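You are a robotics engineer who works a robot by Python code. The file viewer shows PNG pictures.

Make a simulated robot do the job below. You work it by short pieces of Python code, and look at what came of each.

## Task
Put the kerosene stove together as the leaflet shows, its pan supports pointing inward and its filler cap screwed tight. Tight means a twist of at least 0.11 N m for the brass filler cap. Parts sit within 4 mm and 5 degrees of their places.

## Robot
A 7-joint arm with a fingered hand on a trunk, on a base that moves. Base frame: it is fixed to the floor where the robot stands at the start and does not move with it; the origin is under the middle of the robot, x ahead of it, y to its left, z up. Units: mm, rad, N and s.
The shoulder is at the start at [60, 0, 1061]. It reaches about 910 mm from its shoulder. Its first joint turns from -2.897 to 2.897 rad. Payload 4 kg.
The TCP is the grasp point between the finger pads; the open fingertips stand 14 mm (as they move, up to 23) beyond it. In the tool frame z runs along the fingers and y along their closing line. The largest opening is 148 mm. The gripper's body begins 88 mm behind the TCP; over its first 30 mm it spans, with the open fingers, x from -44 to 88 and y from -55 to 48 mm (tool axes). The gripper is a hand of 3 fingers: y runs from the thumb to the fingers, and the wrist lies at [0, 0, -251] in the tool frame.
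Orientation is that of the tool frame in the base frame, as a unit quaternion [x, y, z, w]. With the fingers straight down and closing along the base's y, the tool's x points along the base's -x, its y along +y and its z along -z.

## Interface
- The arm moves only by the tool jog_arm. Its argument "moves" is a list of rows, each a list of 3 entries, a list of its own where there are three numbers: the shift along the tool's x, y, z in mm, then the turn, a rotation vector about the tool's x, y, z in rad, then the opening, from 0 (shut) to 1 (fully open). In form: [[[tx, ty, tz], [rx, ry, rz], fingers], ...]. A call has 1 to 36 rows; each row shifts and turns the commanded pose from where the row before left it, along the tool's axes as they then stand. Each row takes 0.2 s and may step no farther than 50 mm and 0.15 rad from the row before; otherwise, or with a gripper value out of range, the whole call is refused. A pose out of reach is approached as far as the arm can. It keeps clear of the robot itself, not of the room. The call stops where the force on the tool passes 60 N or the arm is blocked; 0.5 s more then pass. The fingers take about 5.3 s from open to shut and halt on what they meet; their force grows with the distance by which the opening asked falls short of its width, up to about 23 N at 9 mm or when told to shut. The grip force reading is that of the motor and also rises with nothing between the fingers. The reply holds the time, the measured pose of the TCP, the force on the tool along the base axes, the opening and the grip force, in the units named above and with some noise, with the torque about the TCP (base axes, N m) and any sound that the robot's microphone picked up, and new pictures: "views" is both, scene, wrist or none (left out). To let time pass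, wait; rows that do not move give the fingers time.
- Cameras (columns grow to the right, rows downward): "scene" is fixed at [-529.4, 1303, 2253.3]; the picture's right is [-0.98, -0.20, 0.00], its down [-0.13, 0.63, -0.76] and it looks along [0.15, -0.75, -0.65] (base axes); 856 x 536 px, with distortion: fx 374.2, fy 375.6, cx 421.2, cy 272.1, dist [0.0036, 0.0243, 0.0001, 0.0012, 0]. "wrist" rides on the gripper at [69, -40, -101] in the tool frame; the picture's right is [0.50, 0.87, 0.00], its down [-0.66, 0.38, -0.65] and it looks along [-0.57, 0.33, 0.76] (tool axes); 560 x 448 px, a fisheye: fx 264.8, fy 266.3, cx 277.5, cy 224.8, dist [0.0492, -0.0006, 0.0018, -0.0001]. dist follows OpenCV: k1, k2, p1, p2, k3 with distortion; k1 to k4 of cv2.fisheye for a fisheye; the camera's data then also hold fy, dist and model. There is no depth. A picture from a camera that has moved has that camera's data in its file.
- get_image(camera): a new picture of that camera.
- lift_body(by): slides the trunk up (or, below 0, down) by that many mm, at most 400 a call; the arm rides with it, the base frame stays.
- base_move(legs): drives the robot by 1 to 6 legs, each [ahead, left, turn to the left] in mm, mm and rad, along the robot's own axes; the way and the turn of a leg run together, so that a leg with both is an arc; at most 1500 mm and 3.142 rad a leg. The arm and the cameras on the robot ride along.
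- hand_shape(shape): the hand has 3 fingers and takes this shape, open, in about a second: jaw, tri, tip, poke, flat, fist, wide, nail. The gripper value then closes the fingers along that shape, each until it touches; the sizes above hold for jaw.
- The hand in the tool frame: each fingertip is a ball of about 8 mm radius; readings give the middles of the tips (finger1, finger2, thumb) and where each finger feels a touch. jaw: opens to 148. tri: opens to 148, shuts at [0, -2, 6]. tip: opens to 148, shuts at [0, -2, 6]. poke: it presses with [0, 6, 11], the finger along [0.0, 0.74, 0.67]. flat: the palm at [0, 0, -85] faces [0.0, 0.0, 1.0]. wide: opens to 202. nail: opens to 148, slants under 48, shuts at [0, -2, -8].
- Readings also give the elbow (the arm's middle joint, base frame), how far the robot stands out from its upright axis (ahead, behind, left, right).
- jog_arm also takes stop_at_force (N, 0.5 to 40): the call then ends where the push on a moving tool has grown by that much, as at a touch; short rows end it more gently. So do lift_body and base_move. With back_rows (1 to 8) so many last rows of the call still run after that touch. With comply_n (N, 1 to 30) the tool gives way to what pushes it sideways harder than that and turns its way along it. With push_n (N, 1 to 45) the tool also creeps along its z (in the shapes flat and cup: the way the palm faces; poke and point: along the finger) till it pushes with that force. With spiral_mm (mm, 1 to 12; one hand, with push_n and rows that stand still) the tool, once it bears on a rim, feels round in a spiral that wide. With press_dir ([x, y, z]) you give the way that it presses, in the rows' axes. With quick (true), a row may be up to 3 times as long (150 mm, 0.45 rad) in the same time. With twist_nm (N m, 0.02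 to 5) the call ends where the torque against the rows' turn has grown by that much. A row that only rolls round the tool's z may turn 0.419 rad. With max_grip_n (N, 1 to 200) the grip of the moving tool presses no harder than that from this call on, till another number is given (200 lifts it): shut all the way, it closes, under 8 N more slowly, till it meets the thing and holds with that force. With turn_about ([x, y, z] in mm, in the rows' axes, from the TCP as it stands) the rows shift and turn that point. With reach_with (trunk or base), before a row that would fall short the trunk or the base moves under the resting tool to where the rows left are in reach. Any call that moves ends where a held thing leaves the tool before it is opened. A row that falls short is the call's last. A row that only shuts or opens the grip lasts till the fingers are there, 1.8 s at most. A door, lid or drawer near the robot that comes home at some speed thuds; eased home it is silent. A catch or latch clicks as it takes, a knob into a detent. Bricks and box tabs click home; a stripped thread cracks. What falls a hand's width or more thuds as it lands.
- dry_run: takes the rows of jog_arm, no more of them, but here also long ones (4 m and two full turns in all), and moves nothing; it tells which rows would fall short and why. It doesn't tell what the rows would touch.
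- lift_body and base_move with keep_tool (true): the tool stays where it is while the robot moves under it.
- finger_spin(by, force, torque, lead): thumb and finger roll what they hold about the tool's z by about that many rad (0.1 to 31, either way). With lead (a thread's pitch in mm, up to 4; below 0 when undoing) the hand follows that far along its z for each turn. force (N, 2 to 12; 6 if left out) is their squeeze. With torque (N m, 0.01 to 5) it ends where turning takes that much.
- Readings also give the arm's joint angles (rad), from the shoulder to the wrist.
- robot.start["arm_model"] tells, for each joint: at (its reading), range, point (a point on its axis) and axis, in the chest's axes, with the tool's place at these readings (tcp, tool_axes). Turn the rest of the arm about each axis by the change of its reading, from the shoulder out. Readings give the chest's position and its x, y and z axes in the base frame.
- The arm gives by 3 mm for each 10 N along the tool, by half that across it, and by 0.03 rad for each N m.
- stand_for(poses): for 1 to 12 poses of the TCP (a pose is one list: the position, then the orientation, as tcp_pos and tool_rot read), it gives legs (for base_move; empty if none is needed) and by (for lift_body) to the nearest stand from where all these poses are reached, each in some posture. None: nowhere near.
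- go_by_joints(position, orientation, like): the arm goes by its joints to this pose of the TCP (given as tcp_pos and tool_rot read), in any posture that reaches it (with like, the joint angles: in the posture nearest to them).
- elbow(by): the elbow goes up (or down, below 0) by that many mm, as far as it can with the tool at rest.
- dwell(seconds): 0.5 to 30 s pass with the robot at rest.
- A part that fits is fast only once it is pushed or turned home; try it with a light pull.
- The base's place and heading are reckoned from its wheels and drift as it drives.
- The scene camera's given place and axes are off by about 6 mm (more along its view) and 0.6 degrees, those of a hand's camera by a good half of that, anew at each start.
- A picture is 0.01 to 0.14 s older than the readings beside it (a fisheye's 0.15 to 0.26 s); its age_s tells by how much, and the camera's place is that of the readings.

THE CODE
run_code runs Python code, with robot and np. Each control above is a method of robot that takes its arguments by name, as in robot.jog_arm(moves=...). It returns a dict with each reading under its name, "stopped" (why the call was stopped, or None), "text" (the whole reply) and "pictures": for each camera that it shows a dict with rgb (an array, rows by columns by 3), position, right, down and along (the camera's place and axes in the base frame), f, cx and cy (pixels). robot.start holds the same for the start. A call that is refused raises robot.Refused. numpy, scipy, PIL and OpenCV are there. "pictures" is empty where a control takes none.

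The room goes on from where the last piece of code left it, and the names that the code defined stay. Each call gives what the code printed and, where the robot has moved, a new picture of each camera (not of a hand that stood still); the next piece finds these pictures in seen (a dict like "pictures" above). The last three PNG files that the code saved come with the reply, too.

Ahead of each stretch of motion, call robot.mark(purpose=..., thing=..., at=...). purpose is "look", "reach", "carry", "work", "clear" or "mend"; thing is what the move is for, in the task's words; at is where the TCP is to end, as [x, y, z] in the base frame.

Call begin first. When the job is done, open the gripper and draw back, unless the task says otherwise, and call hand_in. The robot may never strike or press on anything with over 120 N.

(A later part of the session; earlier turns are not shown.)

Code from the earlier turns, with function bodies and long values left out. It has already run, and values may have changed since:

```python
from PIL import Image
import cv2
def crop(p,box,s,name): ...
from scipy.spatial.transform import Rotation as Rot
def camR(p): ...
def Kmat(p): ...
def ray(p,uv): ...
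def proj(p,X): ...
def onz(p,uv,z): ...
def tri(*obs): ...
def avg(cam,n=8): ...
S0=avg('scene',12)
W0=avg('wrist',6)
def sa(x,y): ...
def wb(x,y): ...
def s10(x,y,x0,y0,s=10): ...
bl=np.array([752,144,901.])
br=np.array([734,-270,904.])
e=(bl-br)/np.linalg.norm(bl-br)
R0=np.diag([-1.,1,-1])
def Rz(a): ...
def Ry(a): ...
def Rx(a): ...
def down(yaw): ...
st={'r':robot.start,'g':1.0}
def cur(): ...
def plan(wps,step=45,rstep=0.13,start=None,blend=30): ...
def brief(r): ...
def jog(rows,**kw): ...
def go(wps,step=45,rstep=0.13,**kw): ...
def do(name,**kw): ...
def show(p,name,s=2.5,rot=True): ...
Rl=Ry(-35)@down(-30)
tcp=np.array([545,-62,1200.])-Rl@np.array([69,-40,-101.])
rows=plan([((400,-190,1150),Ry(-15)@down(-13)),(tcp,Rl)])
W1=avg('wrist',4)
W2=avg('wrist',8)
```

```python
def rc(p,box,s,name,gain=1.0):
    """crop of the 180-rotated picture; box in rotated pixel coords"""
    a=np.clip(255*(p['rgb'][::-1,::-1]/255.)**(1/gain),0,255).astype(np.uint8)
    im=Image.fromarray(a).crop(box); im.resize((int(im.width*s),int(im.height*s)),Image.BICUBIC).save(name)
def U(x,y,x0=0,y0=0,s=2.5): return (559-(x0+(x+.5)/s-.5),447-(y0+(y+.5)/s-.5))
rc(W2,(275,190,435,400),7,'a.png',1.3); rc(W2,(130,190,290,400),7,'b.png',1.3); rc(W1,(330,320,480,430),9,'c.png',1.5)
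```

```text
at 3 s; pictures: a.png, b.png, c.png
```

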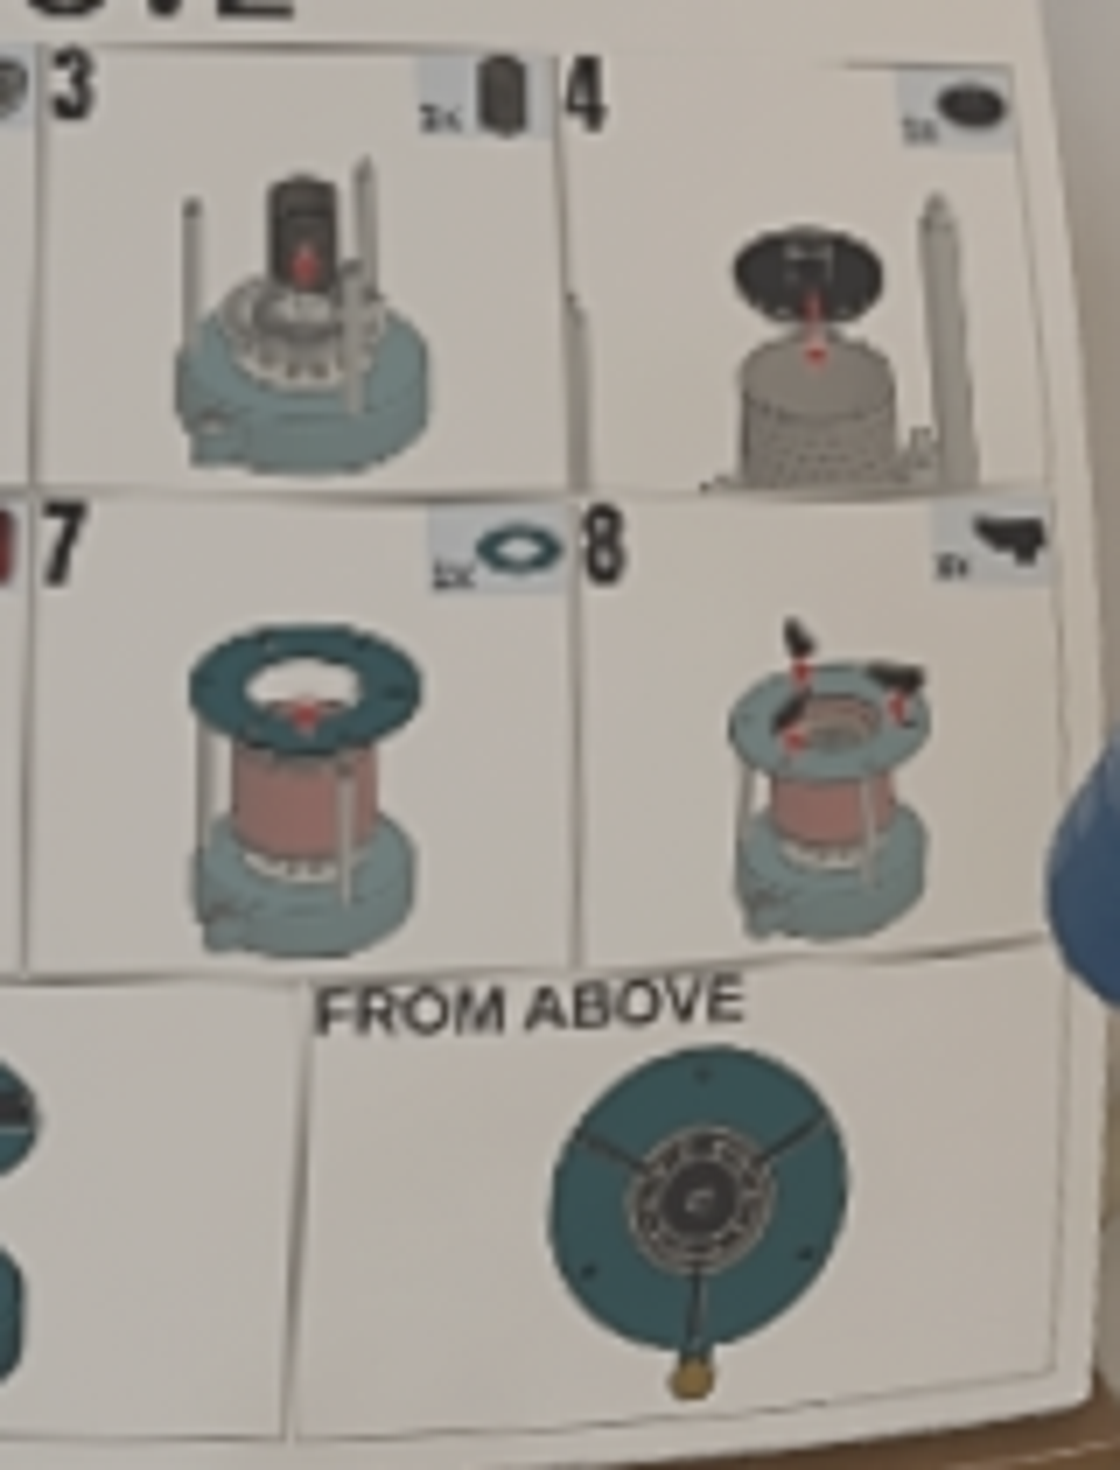

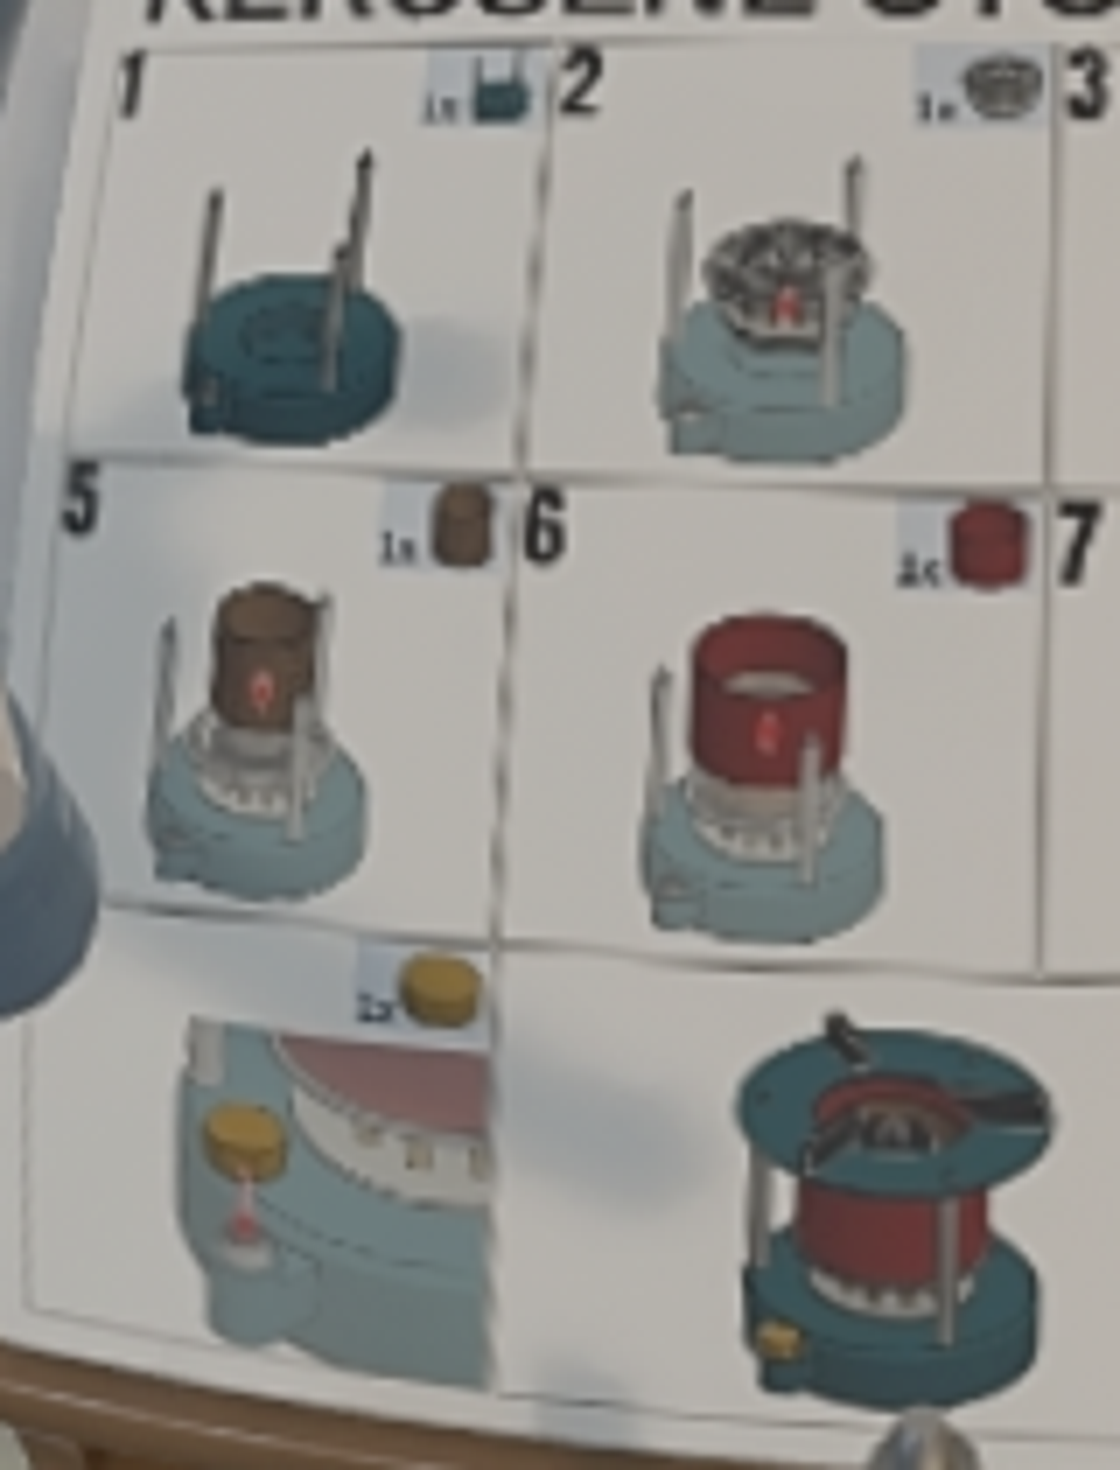

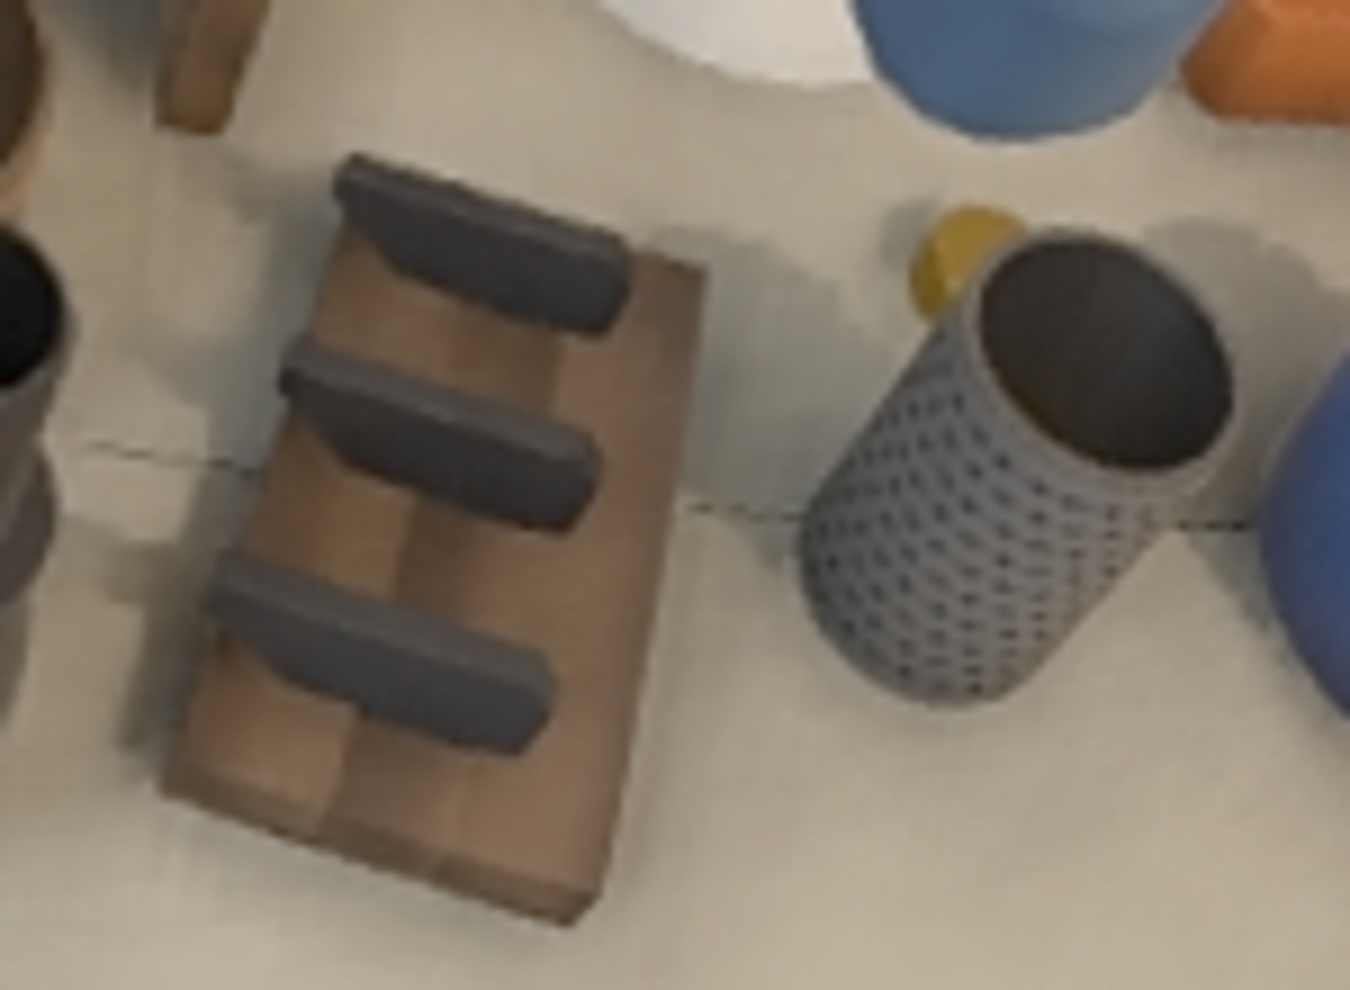

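```python
for n,o in [('neck',[(W0,U(537,314)),(W1,U(273,832))]),
 ('post front',[(W0,U(603,198)),(S0,sa(645,422))]),
 ('post left',[(W0,U(628,148)),(W1,U(363,578)),(W2,U(247,917))]),
 ('post right',[(W0,U(780,168)),(W1,U(591,622)),(W2,U(656,984))]),
 ('knob',[(W0,U(484,255)),(W1,U(188,722))]),
 ('leaf br',[(W0,U(1013,321)),(W1,U(922,738)),(W2,U(1077,973))]),
 ('leaf tr',[(W1,U(972,336)),(W2,U(1055,451))]),
 ('leaf tl',[(W1,U(465,293)),(W2,U(366,445))]),
 ('vase',[(W0,U(888,320)),(W1,U(809,886))]),
 ('lamp',[(W0,U(1297,514)),(W1,U(1298,884))]),
 ('cap',[(W2,U(1269,1050)),(W1,U(1098,872))]),
 ('funnel',[(W2,U(1163,914)),(W1,U(1045,743))]),
 ]:
    print(n,tri(*o))
rc(W1,(0,240,140,370),9,'a.png',1.3); rc(W0,(150,60,330,180),8,'b.png',1.3); rc(W0,(480,160,560,280),9,'c.png',1.3)
```

```text
neck (array([603.2, 173.6, 850.5]), [array([0.1, 0. ]), array([-0.1, -0. ])])
post front (array([ 536.6,   24. , 1009.5]), [array([ 2.2, -3.8]), array([-0.9, -1.3])])
post left (array([ 711.9,  122.5, 1004. ]), [array([0.4, 0.8]), array([ 0.4, -1.9]), array([-1.8,  1.4])])
post right (array([ 701.8,  -46.8, 1008.4]), [array([0.4, 0.4]), array([-0.2, -1.3]), array([-0.5,  1.4])])
knob (array([646.8, 291.4, 882.2]), [array([0.6, 0.3]), array([-1. , -0.4])])
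leaf br (array([ 775. , -271.8,  896. ]), [array([-0.6,  1.1]), array([-0.8, -1.2]), array([ 1.8, -0.8])])
leaf tr (array([ 915.4, -274.2, 1168.3]), [array([-0. ,  0.4]), array([-0. , -0.5])])
leaf tl (array([1028.3,  205.1, 1162.1]), [array([0.1, 0.1]), array([-0.2, -0.2])])
vase (array([ 599.1, -187.2,  943.6]), [array([ 0.3, -0.1]), array([-0.5,  0.2])])
lamp (array([ 656.8, -558.8,  886.5]), [array([ 0.3, -0.2]), array([-0.3,  0.3])])
cap (array([ 728. , -437.2,  816. ]), [array([ 0.2, -0.4]), array([-0.3,  0.3])])
funnel (array([ 855.2, -410.6,  840.2]), [array([ 0.2, -0.4]), array([-0.2,  0.3])])
at 3 s; pictures: a.png, b.png, c.png
```

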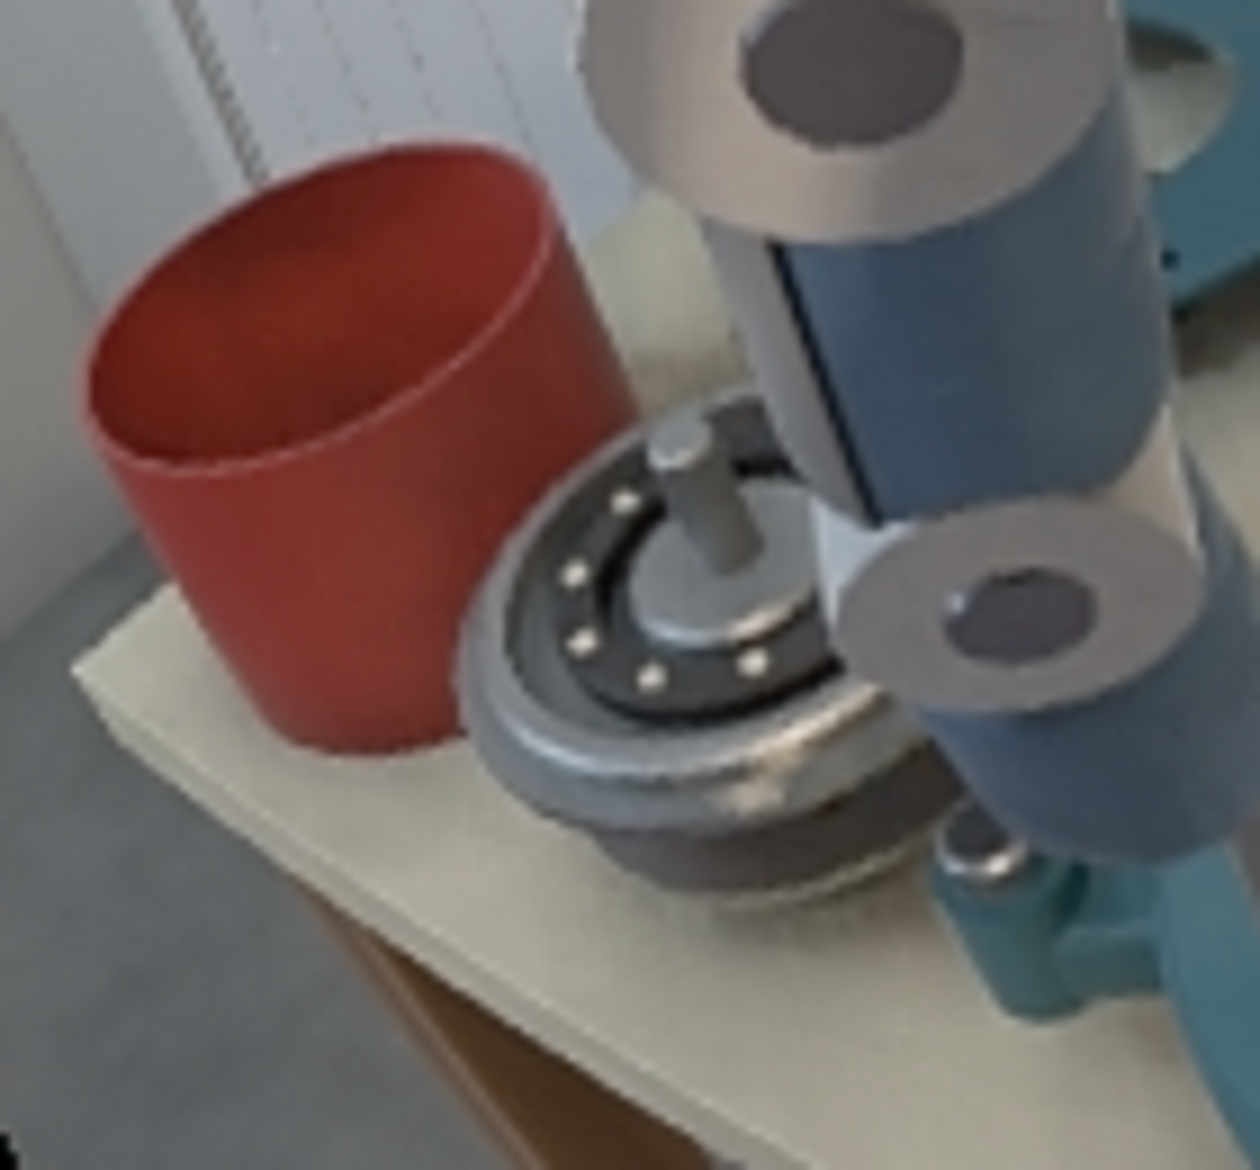

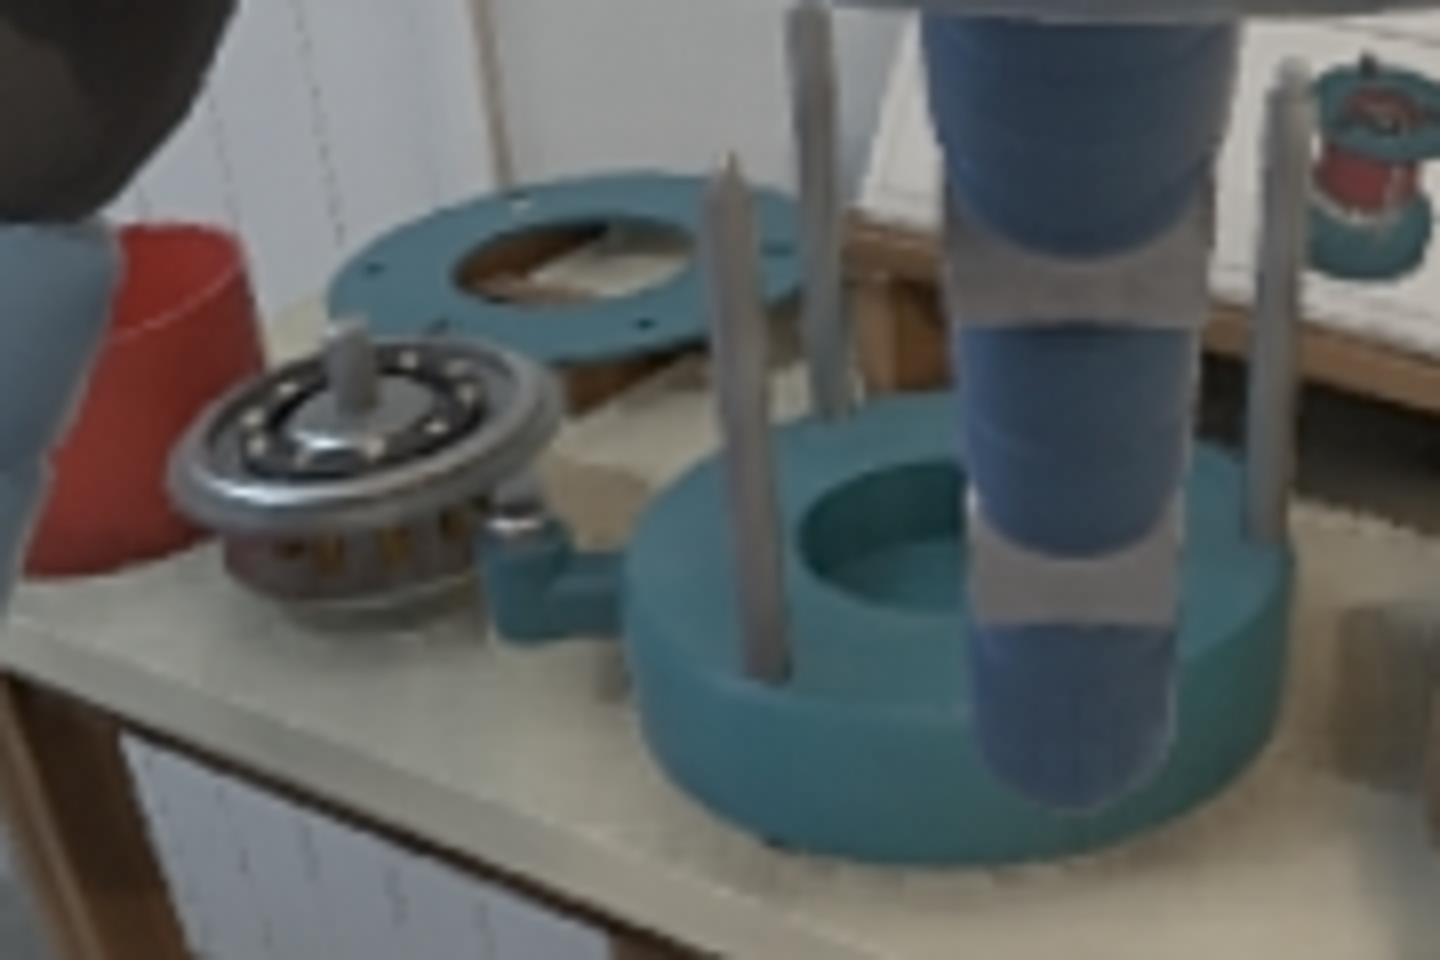

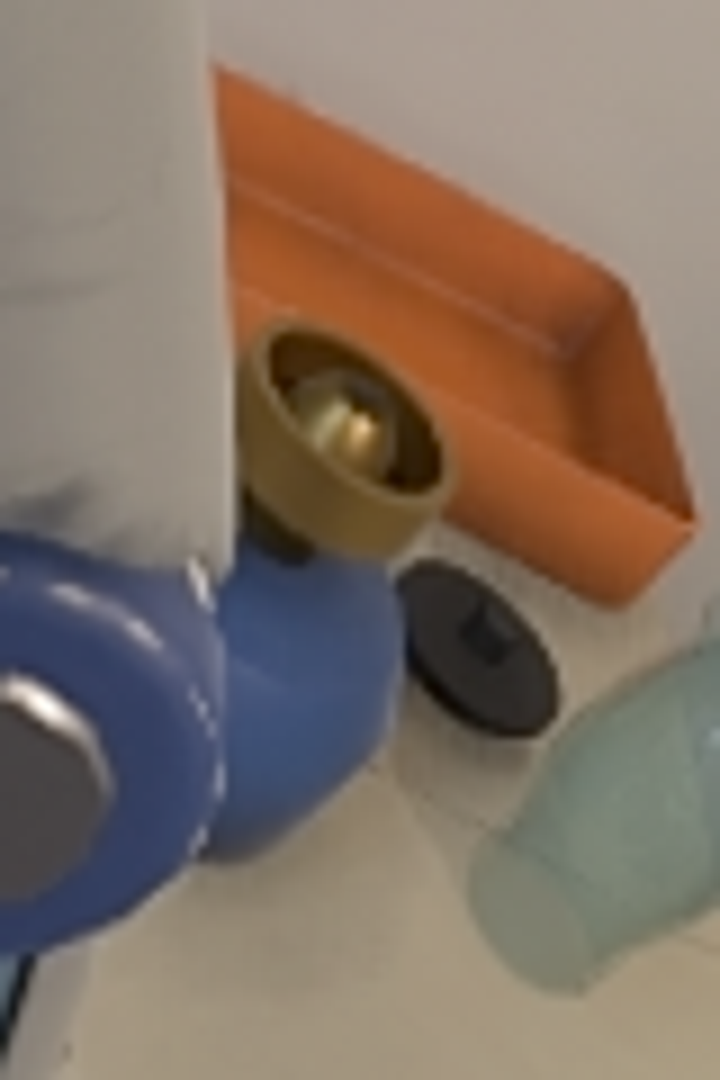

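```python
robot.mark(purpose='reach',thing='burner (wick holder)',at=[647,291,872])
go([((605,60,1105),down(-15))]); W3=avg('wrist',6)
go([((620,200,1080),down(-5)),((635,285,990),down(0))]); W4=avg('wrist',6)
show(W3,'a.png'); show(W4,'b.png')
```

```text
t 4.9 pos [604.4, 60.0, 1106.3] yaw/ry/rx [-15.4   -0.11  -0.02] F [0.2, 0.1, 0.2] T [-0.02, 0.0, 0.01] gap 148.1 grip 0.1 stop None
   q [-0.124, 0.618, -0.024, 0.932, 0.012, 1.59, -1.201] tips [[71.4, 41.1, 5.5], [-71.3, 41.3, 6.3], [0.3, -81.7, 6.4]] {"joints allow a turn about the tool's z of": [4.538, -1.92]}
t 6.5 pos [634.0, 279.3, 995.9] yaw/ry/rx [-0.46 -0.    0.46] F [-0.8, 0.0, 0.2] T [0.0, 0.0, -0.02] gap 148.1 grip 0.0 stop None
   q [-0.449, 1.178, 0.026, 0.223, -0.019, 1.738, -1.108] tips [[71.4, 41.1, 5.5], [-71.3, 41.3, 6.3], [0.3, -81.7, 6.4]] {'out of reach, approached as far as the arm can': 'row 6 (row 6: the arm is stretched; short by 10.0 mm and 0.0 rad)', "joints allow a turn about the tool's z of": [4.189, -1.92]}
at 6 s; pictures: scene, wrist, a.png, b.png
```

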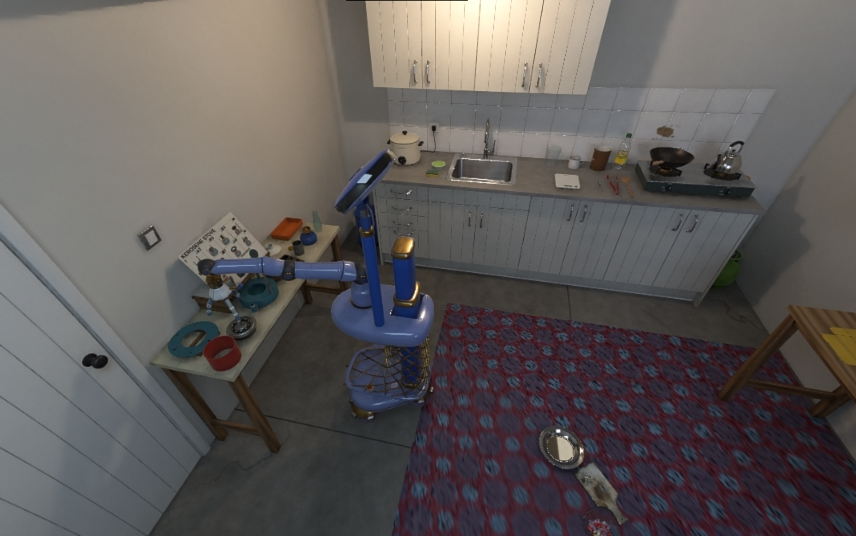

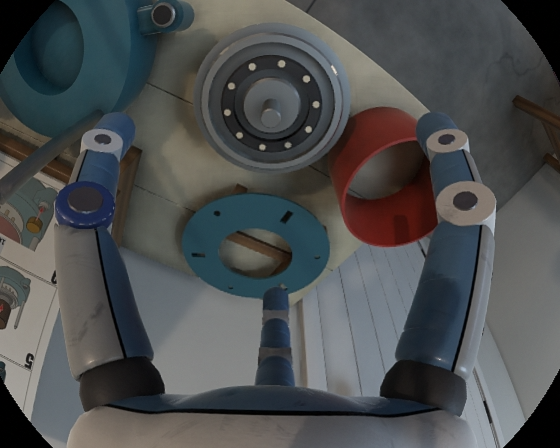

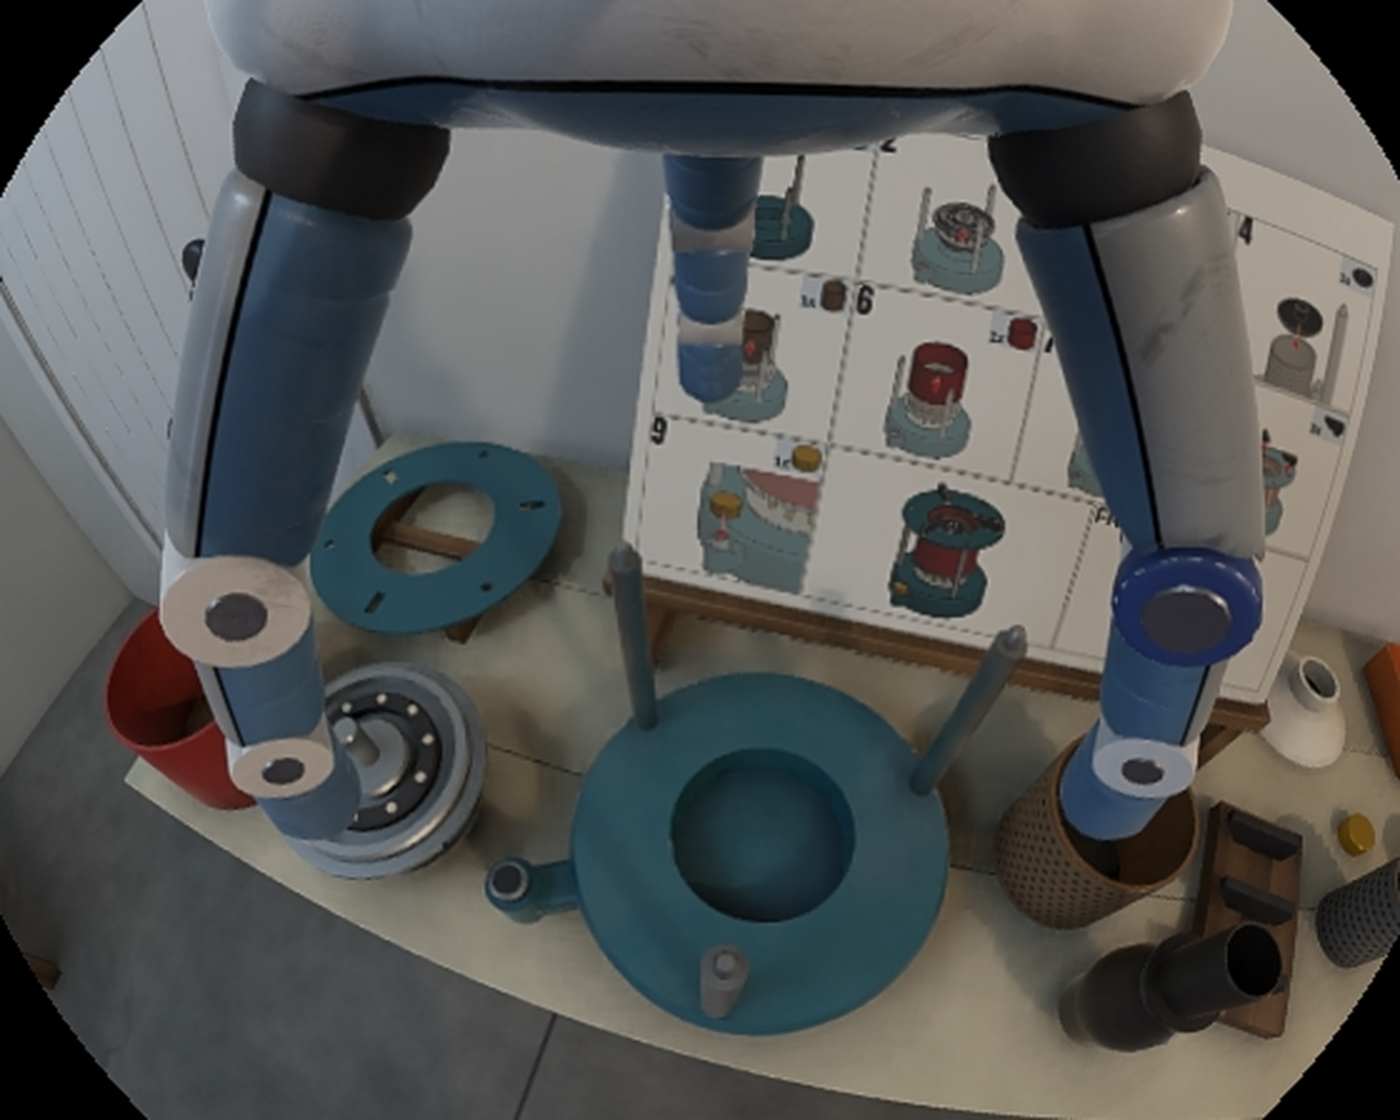

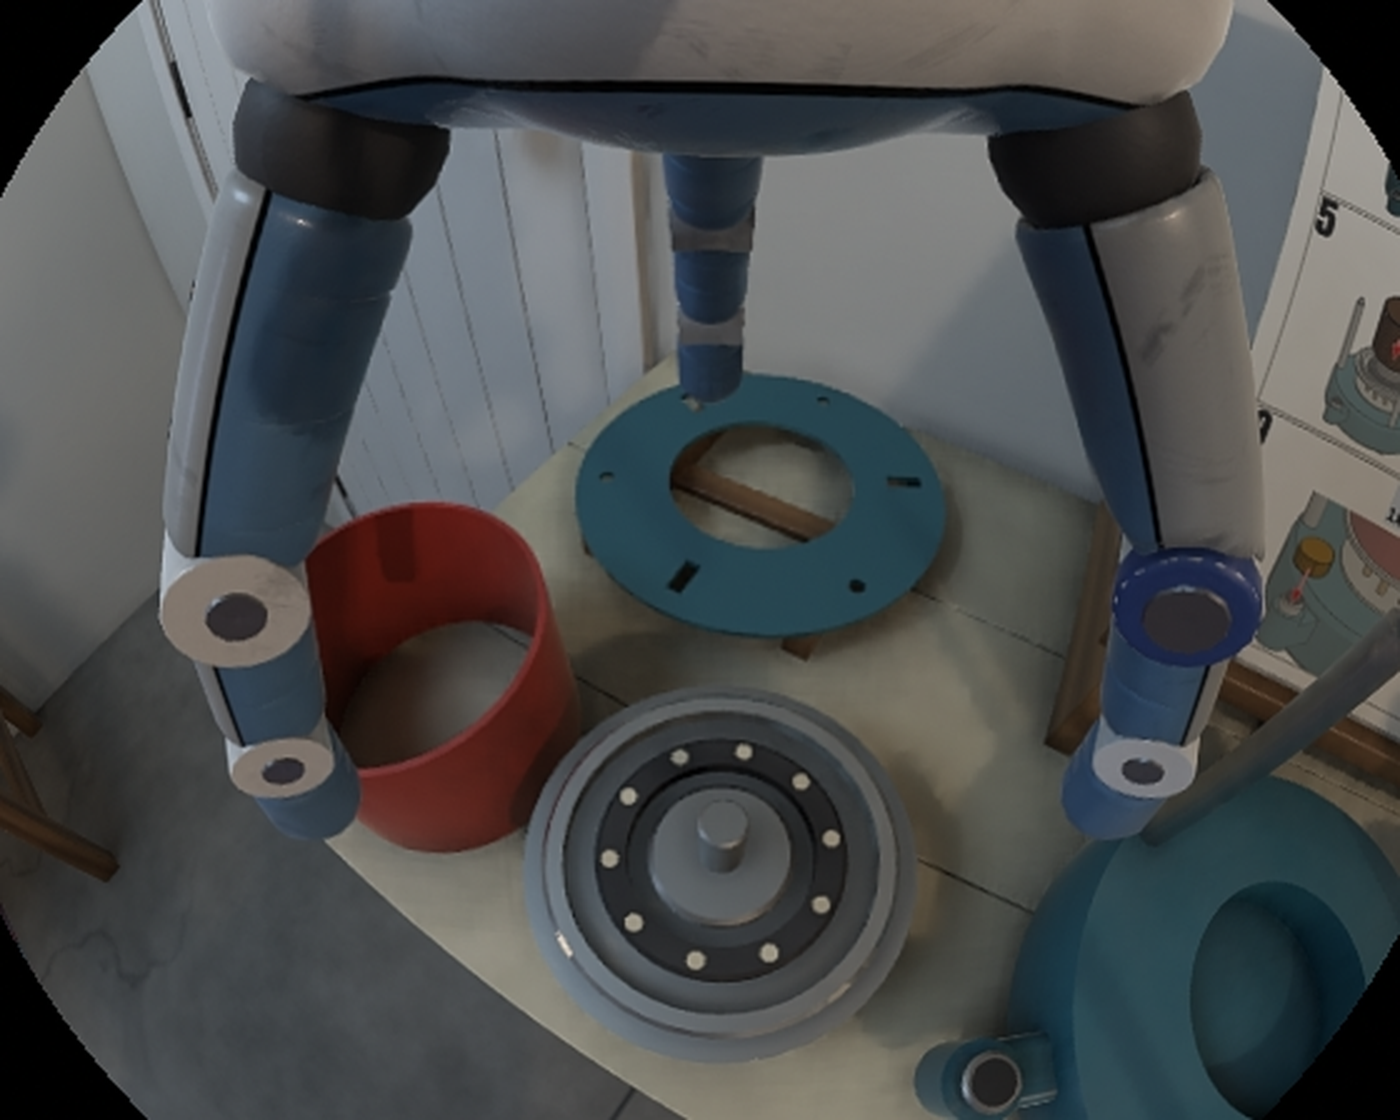

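```python
from scipy.optimize import least_squares
from scipy.ndimage import map_coordinates, gaussian_filter
print(st['r']['stands out'],st['r']['chest position'],st['r']['robot x, y, heading'])
WS=[W0,W1,W2,W3,W4]
# hand mask (open jaw), from polygons in the 2.5x rotated picture
def mkmask(polys):
    m=np.ones((448,560),np.uint8)
    for P in polys: cv2.fillPoly(m,[np.array([U(*q) for q in P]).round().astype(np.int32)],0)
    yy,xx=np.mgrid[:448,:560]; m[np.hypot(xx-277.5,yy-224.8)>305]=0
    m[:2]=0;m[-2:]=0;m[:,:2]=0;m[:,-2:]=0
    return m
MO=mkmask([[(195,0),(1245,0),(1215,130),(1000,150),(770,170),(750,400),(710,412),(670,400),(655,170),(450,150),(220,130)],
 [(225,90),(455,120),(420,250),(320,560),(335,730),(368,800),(345,840),(290,845),(225,790),(190,660),(155,630),(155,550)],
 [(980,120),(1210,100),(1245,300),(1272,550),(1268,640),(1230,680),(1200,790),(1140,840),(1080,842),(1053,800),(1095,700),(1110,560),(1010,260)]])
def warp(p,O,ex,ey,w,h,res=1.0,mask=None):
    yy,xx=np.mgrid[:h,:w]; X=np.array(O,float)+res*(xx.reshape(-1,1)*np.array(ex)+yy.reshape(-1,1)*np.array(ey))
    uv=proj(p,X).reshape(h,w,2).astype(np.float32)
    im=cv2.remap(p['rgb'],uv[...,0],uv[...,1],cv2.INTER_CUBIC)
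    return im if mask is None else (im,cv2.remap(mask,uv[...,0],uv[...,1],cv2.INTER_NEAREST))
tl=np.array([1028.3,205.1,1162.1]);tr=np.array([915.4,-274.2,1168.3]);br=np.array([775,-271.8+25,896.])
br=np.array([775,-271.8,896.])
for n,o in [('bl',[(W1,U(401,644)),(W2,U(324,951)),(W0,U(641,218))]),('br',[(W1,U(922,738)),(W2,U(1077,973)),(W3,U(1267,703))]),('tr',[(W1,U(972,336)),(W2,U(1055,451)),(W3,U(1393,228))]),
 ('9',[(W1,U(429,541)),(W3,U(658,431))]),('5',[(W1,U(447,435)),(W2,U(353,653)),(W4,U(1326,217))]),('6',[(W1,U(556,447)),(W2,U(519,664)),(W3,U(863,299))]),('2',[(W1,U(577,341)),(W2,U(532,504))]),
 ('knob',[(W0,U(484,255)),(W1,U(188,722)),(W3,U(345,727)),(W4,U(722,822))]),('neck',[(W0,U(537,314)),(W1,U(273,832)),(W3,U(506,880)),(W4,U(991,1080))]),
 ('pf',[(W0,U(603,198)),(W3,U(724,963))]),('pl',[(W1,U(363,578)),(W2,U(247,917)),(W3,U(622,546))]),('pr',[(W1,U(591,622)),(W2,U(656,984)),(W3,U(1016,630))]),
 ('hole1',[(W2,U(219,973)),(W3,U(486,587)),(W4,U(857,586))]),('hole2',[(W2,U(240,839)),(W3,U(483,454)),(W4,U(823,401))]),('hole3',[(W2,U(76,918)),(W3,U(330,544)),(W4,U(606,475))])]:
    print(n,tri(*o))
```

```text
[717.0, 285.0, 333.0, 261.0] [-0.2, -1.4, 1061.7] [0.0, 1.9, -0.003]
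bl (array([792.1, 165.2, 891.9]), [array([ 0.4, -0.7]), array([0.6, 0.5]), array([-0.6,  0.1])])
br (array([ 757.6, -263.5,  910.3]), [array([ 0.8, -1.2]), array([-1.2, -4. ]), array([-1.4,  4.9])])
tr (array([ 918.1, -274.6, 1163.2]), [array([ 0.5, -2. ]), array([ 0.9, -3.7]), array([-3.2,  5.4])])
9 (array([801.7, 132.5, 984.5]), [array([ 3.1, -3.4]), array([-4.3,  5.2])])
5 (array([ 863.4,  136.5, 1056.9]), [array([ 0.3, -1.5]), array([-1.1, -1.1]), array([-0.6,  5. ])])
6 (array([ 860.4,   37.8, 1052.9]), [array([ 1.1, -2.7]), array([ 0.7, -3.2]), array([-2.9,  7. ])])
2 (array([ 924. ,   40.6, 1131.8]), [array([-0., -0.]), array([-0., -0.])])
knob (array([622.9, 265.2, 899.1]), [array([1.3, 1.2]), array([ 1.7, -4.4]), array([-3.1,  5.7]), array([-2.5, -1.6])])
neck (array([585. , 154.1, 868.7]), [array([0.1, 1.7]), array([ 1.2, -3.9]), array([-4.2,  7.4]), array([ 4.6, -7.1])])
pf (array([ 552.5,   36.7, 1009.3]), [array([ 2.4, -0.4]), array([-6.2,  3. ])])
pl (array([ 696. ,  113.1, 1013.1]), [array([ 2.5, -2.5]), array([ 1.8, -4.2]), array([-5.5,  8.5])])
pr (array([ 695.6,  -45.9, 1008.9]), [array([ 1.8, -3.2]), array([ 1.1, -3.7]), array([-4.3,  7.5])])
hole1 (array([785.2, 275.1, 828.8]), [array([ 2.1, -6. ]), array([-1.9,  6.3]), array([-0.1, -0.8])])
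hole2 (array([929.2, 353.7, 827.1]), [array([ 2.2, -5.7]), array([-2.1,  5.8]), array([-0.1, -0.3])])
hole3 (array([788.7, 435.5, 830.4]), [array([ 2.4, -5.3]), array([-1.6,  6.2]), array([-0.3, -1.4])])
at 6 s; pictures: none, as the robot has not moved
```

```python
OBS={'bl':[(1,U(401,644)),(2,U(324,951)),(0,U(641,218))],'br':[(1,U(922,738)),(2,U(1077,973)),(3,U(1267,703)),(0,U(1013,321))],'tr':[(1,U(972,336)),(2,U(1055,451)),(3,U(1393,228))],
'9':[(1,U(429,541)),(3,U(658,431))],'5':[(1,U(447,435)),(2,U(353,653)),(4,U(1326,217))],'6':[(1,U(556,447)),(2,U(519,664)),(3,U(863,299))],
'knob':[(0,U(484,255)),(1,U(188,722)),(3,U(345,727)),(4,U(722,822))],'neck':[(0,U(537,314)),(1,U(273,832)),(3,U(506,880)),(4,U(991,1080))],
'pf':[(0,U(603,198)),(3,U(724,963))],'pl':[(1,U(363,578)),(2,U(247,917)),(3,U(622,546))],'pr':[(0,U(780,168)),(1,U(591,622)),(2,U(656,984)),(3,U(1016,630))],
'hole1':[(2,U(219,973)),(3,U(486,587)),(4,U(857,586)),(0,U(645,323,150,60,8))],'hole2':[(2,U(240,839)),(3,U(483,454)),(4,U(823,401))],'hole3':[(2,U(76,918)),(3,U(330,544)),(4,U(606,475)),(0,U(374,269,150,60,8))],
'vase':[(0,U(888,320)),(1,U(809,886)),(3,U(1253,960))],'funnel':[(2,U(1163,914)),(1,U(1045,743)),(3,U(1319,680))],'lamp':[(0,U(1297,514)),(1,U(1298,884))]}
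def fix(p,x):
    q=dict(p); R=camR(p); u,_,vt=np.linalg.svd(R); R=u@vt
    q['position']=p['position']+R@x[3:6]; R2=R@Rot.from_rotvec(x[:3]).as_matrix()
    q['right'],q['down'],q['along']=R2.T
    if len(x)>6: q['f']=p['f']*(1+x[6]); q['fy']=p['fy']*(1+x[6])
    return q
def BA(OBS,WS,nf=6,prior=1):
    names=list(OBS); X0=np.array([tri(*[(WS[i],uv) for i,uv in OBS[n]])[0] for n in names])
    byv={i:[(k,uv) for k,n in enumerate(names) for j,uv in OBS[n] if j==i] for i in range(len(WS))}
    def f(x):
        X=x[nf:].reshape(-1,3); out=[]
        for i,l in byv.items():
            if l: out.append((proj(fix(WS[i],x[:nf]),X[[k for k,_ in l]])-np.array([uv for _,uv in l])).ravel())
        return np.r_[np.concatenate(out),prior*0.4*x[:3]/0.006,prior*0.4*x[3:6]/3.5]
    s=least_squares(f,np.r_[np.zeros(nf),X0.ravel()],x_scale='jac',loss='soft_l1')
    print('rot deg',np.degrees(s.x[:3]),'t',s.x[3:nf],'rms',np.sqrt(np.mean(s.fun[:-6]**2)))
    return s,dict(zip(names,s.x[nf:].reshape(-1,3)))
s,X=BA(OBS,WS); print(s.fun.round(1)); print(X)
s7,X7=BA(OBS,WS,7)
p,R=cur(); print(R.T@(W4['position']-p), R.T@camR(W4))
```

```text
rot deg [ 0.159  0.279 -0.219] t [ 53.898  32.704 -34.343] rms 1.5012876604482392
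[-0.5 -0.   0.5  0.7  0.3  2.5 -1.1  3.1  0.8 -0.1  1.4 -1.7  0.   0.1 -0.3 -0.   0.7 -0.1  2.2 -0.5 -0.1 -0.1 -1.6 -0.3 -0.2 -0.5  1.1 -1.5  0.6
 -0.8  0.2 -1.5  0.8 -0.6 -0.4  0.8  0.9 -0.9 -0.3 -0.5 -2.9  2.2 -0.1 -0.2 -0.8  0.7  0.3  0.   0.   0.4  1.3 -1.2 -0.5  0.1  0.2 -0.2 -0.2  1.4
  0.6  4.4  0.8 -1.9  1.  -2.   1.  -1.1  0.5 -0.7  0.8 -0.4 -5.7  1.3 -0.5  0.7 -0.4  0.9 -0.7 -1.4 -2.9  0.9 -0.2  0.1 -0.2 -0.4 -0.8 -0.6 -1.6
  1.8 -1.7  2.8 -0.8  3.   0.8 -0.8 -1.   0.7 -0.1  0.3 -0.1  0.6  8.1 -1.8  0.2  0.   0.2  0.   0.2 -0.1  0.2  0.3 -0.3  6.2  3.7 -3.9]
{'bl': array([756.391, 211.869, 940.063]), 'br': array([ 748.464, -218.109,  940.062]), 'tr': array([ 901.422, -221.688, 1205.9  ]), '9': array([ 791.702,  194.023, 1019.586]), '5': array([ 829.229,  187.972, 1100.583]), '6': array([ 842.634,   94.713, 1092.401]), 'knob': array([598.098, 315.67 , 946.886]), 'neck': array([563.235, 205.929, 915.157]), 'pf': array([ 537.94 ,   93.28 , 1051.098]), 'pl': array([ 678.298,  171.729, 1050.401]), 'pr': array([ 679.772,    8.719, 1047.299]), 'hole1': array([760.584, 324.778, 876.037]), 'hole2': array([903.769, 404.244, 873.743]), 'hole3': array([767.186, 489.593, 873.578]), 'vase': array([ 573.358, -136.011,  989.141]), 'funnel': array([ 833.142, -357.689,  877.081]), 'lamp': array([ 632.366, -504.927,  929.931])}
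rot deg [ 0.458 -0.06  -0.257] t [ 59.754  37.325 -21.617  -0.028] rms 1.3603349921148022
[  68.979  -39.954 -100.021] [[ 0.502 -0.655 -0.565]
 [ 0.865  0.381  0.326]
 [ 0.001 -0.652  0.758]]
at 6 s; pictures: none, as the robot has not moved
```

```python
for k in range(4):
    r=robot.get_image(camera='wrist'); q=r['pictures']['wrist']; print(r.get('t'),r.get('tcp_pos'),q['position'],q['along'],q['age_s'],np.abs(q['rgb'].astype(float)-W4['rgb']).mean())
print(r['text'])
for w in WS: print(w['position'],w['along'],w['right'],w['age_s'])
for drop in range(5):
    O={n:[o for o in l if o[0]!=drop] for n,l in OBS.items()}; O={n:l for n,l in O.items() if len(l)>1}
    print(drop,end=' '); BA(O,WS)
```

```text
None None [ 564.7  239.1 1095.6] [ 0.568  0.328 -0.755] 0.247 3.3260562818877553
None None [ 564.7  239.1 1095.6] [ 0.568  0.328 -0.755] 0.247 2.530989583333333
None None [ 564.7  239.1 1095.6] [ 0.568  0.328 -0.755] 0.247 0.8273038903061225
None None [ 564.7  239.1 1095.6] [ 0.568  0.328 -0.755] 0.247 4.495398862670068
taken
[ 156.  -286.5 1179.6] [ 0.566  0.327 -0.757] [-0.499  0.867  0.001] 0.234
[ 396.8 -155.  1217.6] [ 0.883  0.13  -0.451] [-0.172  0.984 -0.054] 0.23
[ 544.3  -63.  1198.2] [ 0.968  0.003 -0.249] [-0.004  1.    -0.003] 0.227
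[ 526.4   40.5 1204.6] [ 0.634  0.165 -0.756] [-0.255  0.967 -0.004] 0.25
[ 564.7  239.1 1095.6] [ 0.568  0.328 -0.755] [-0.495  0.869  0.006] 0.247
0 rot deg [0.23  0.306 0.069] t [ 52.759  29.222 -36.013] rms 1.30958657424703
1 rot deg [ 0.004  0.076 -0.198] t [ 51.034  35.541 -33.108] rms 1.4345031038491503
2 rot deg [-0.071  0.246 -0.256] t [ 57.654  41.883 -35.703] rms 1.2328893147614488
3 rot deg [ 0.079 -0.197 -0.56 ] t [-3.461  2.26  -5.647] rms 0.8204020466117503
4 rot deg [ 0.978  1.689 -0.379] t [  4.524   5.781 -27.959] rms 1.0944657605135482
at 6 s; pictures: none, as the robot has not moved
```

```python
r=do('dwell',seconds=0.5); W4b=avg('wrist',6)
print(W4b['position'],W4b['along'],W4b['right'])
def gray(p): return cv2.cvtColor(p['rgb'],cv2.COLOR_RGB2GRAY)
pts=cv2.goodFeaturesToTrack(gray(W4),30,0.02,10,mask=MO); p2,ok,_=cv2.calcOpticalFlowPyrLK(gray(W4),gray(W4b),pts,None,winSize=(11,11))
print(np.c_[pts[:,0],(p2-pts)[:,0]].round(2)); print(r['text'])
```

```text
t 7.0 pos [634.4, 279.1, 995.5] yaw/ry/rx [-0.46  0.11  0.46] F [0.1, 0.0, -0.5] T [0.03, -0.02, -0.02] gap 148.1 grip 0.0 stop None
   q [-0.447, 1.176, 0.026, 0.227, -0.017, 1.737, -1.108] tips [[71.4, 41.1, 5.5], [-71.3, 41.3, 6.3], [0.3, -81.7, 6.4]] {'mean force': [-0.15, -0.11, 0.29]}
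[ 563.7  239.5 1095.8] [ 0.569  0.327 -0.755] [-0.492  0.87   0.006]
[[ 25.   365.    -3.5    1.11]
 [ 55.   282.    -3.43   0.42]
 [332.    66.     3.63  20.65]
 [484.   401.    -0.83  -0.52]
 [ 30.   356.    -3.49   1.14]
 [  4.   240.   -12.25  -1.54]
 [ 15.   328.    -3.61   0.77]
 [490.   422.    -0.85  -0.66]
 [309.    80.    -2.31  -1.87]
 [264.   146.    -2.56  -1.  ]
 [ 34.   176.    -1.46   0.77]
 [225.   110.    -3.27  -1.39]
 [ 18.   162.     1.65   2.79]
 [241.   133.    -2.9   -1.08]
 [229.    88.    -3.36  -1.61]
 [318.   102.    -2.09  -1.5 ]
 [290.   144.    -2.32  -1.06]
 [307.   131.    -2.23  -1.23]
 [250.    64.    -3.02  -1.9 ]
 [284.    62.    -2.67  -2.01]
 [ 19.   307.    -3.7    0.74]
 [ 34.   250.    -3.86   0.46]
 [172.     9.   -43.76  44.38]
 [  5.   327.    -3.12  -0.44]
 [419.   240.    -0.85  -0.29]
 [ 20.   242.    -3.93   0.35]
 [192.   254.    -2.23  -0.06]
 [301.   299.    -1.46  -0.1 ]
 [ 30.   280.    -3.84   0.66]
 [ 46.   187.    -3.54  -0.31]]
t: 7.0
tcp_pos: [634.4, 279.1, 995.5]
tool_rot: [0.004, 1.0, 0.004, -0.001]
force: [0.1, 0.0, -0.5]
mean force: [-0.15, -0.11, 0.29]
ft_torque: [0.03, -0.02, -0.02]
finger_gap: 148.1
grip_force: 0.0
shape: jaw
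fingertips: [[71.4, 41.1, 5.5], [-71.3, 41.3, 6.3], [0.3, -81.7, 6.4]]
joint angles: [-0.447, 1.176, 0.026, 0.227, -0.017, 1.737, -1.108]
elbow: [352.2, 141.2, 1158.8]
trunk travel left (down, up): [-496.0, 94.0]
robot x, y, heading: [0.0, 1.9, -0.003]
stands out: [717.0, 285.0, 332.0, 261.0]
chest position: [0.2, -1.1, 1061.5]
chest axes: [[1.0, 0.0, -0.0002], [0.0, 1.0, -0.0002], [0.0002, 0.0002, 1.0]]
at 7 s; pictures: scene, wrist
```

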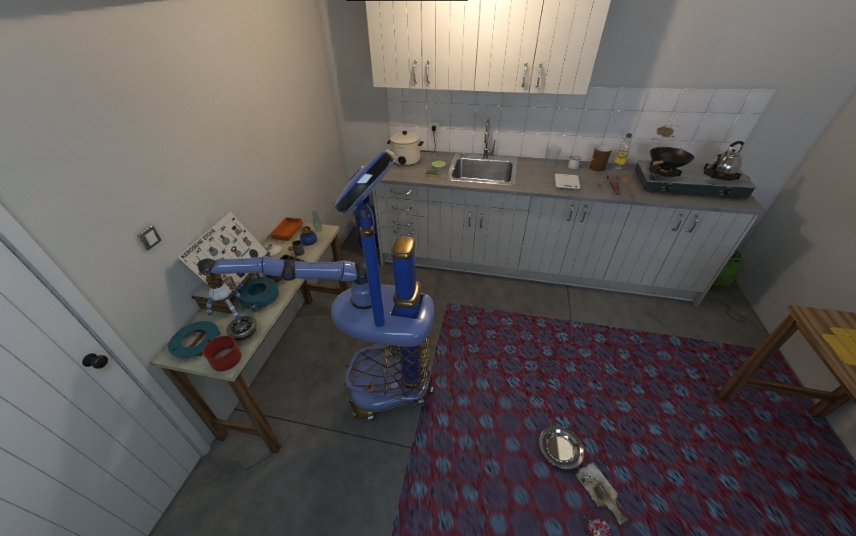

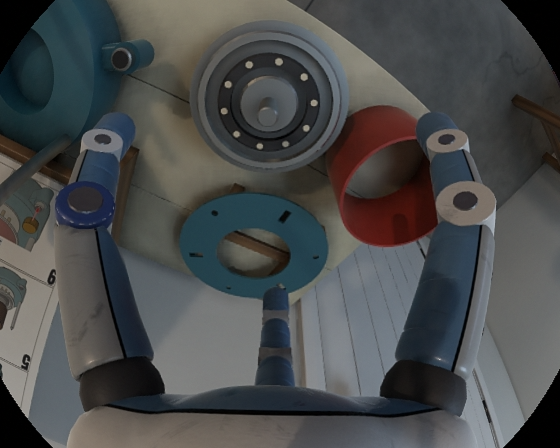

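```python
S1=avg('scene',10)
a=Image.fromarray(S0['rgb']).crop((200,245,310,350)).resize((770,735),Image.BICUBIC); b=Image.fromarray(S1['rgb']).crop((200,245,310,350)).resize((770,735),Image.BICUBIC)
im=Image.new('RGB',(1540,735)); im.paste(a,(0,0)); im.paste(b,(770,0)); im.point(lambda v:255*(v/255)**0.7).save('a.png')
show(W4b,'b.png')
```

```text
at 7 s; pictures: a.png, b.png
```

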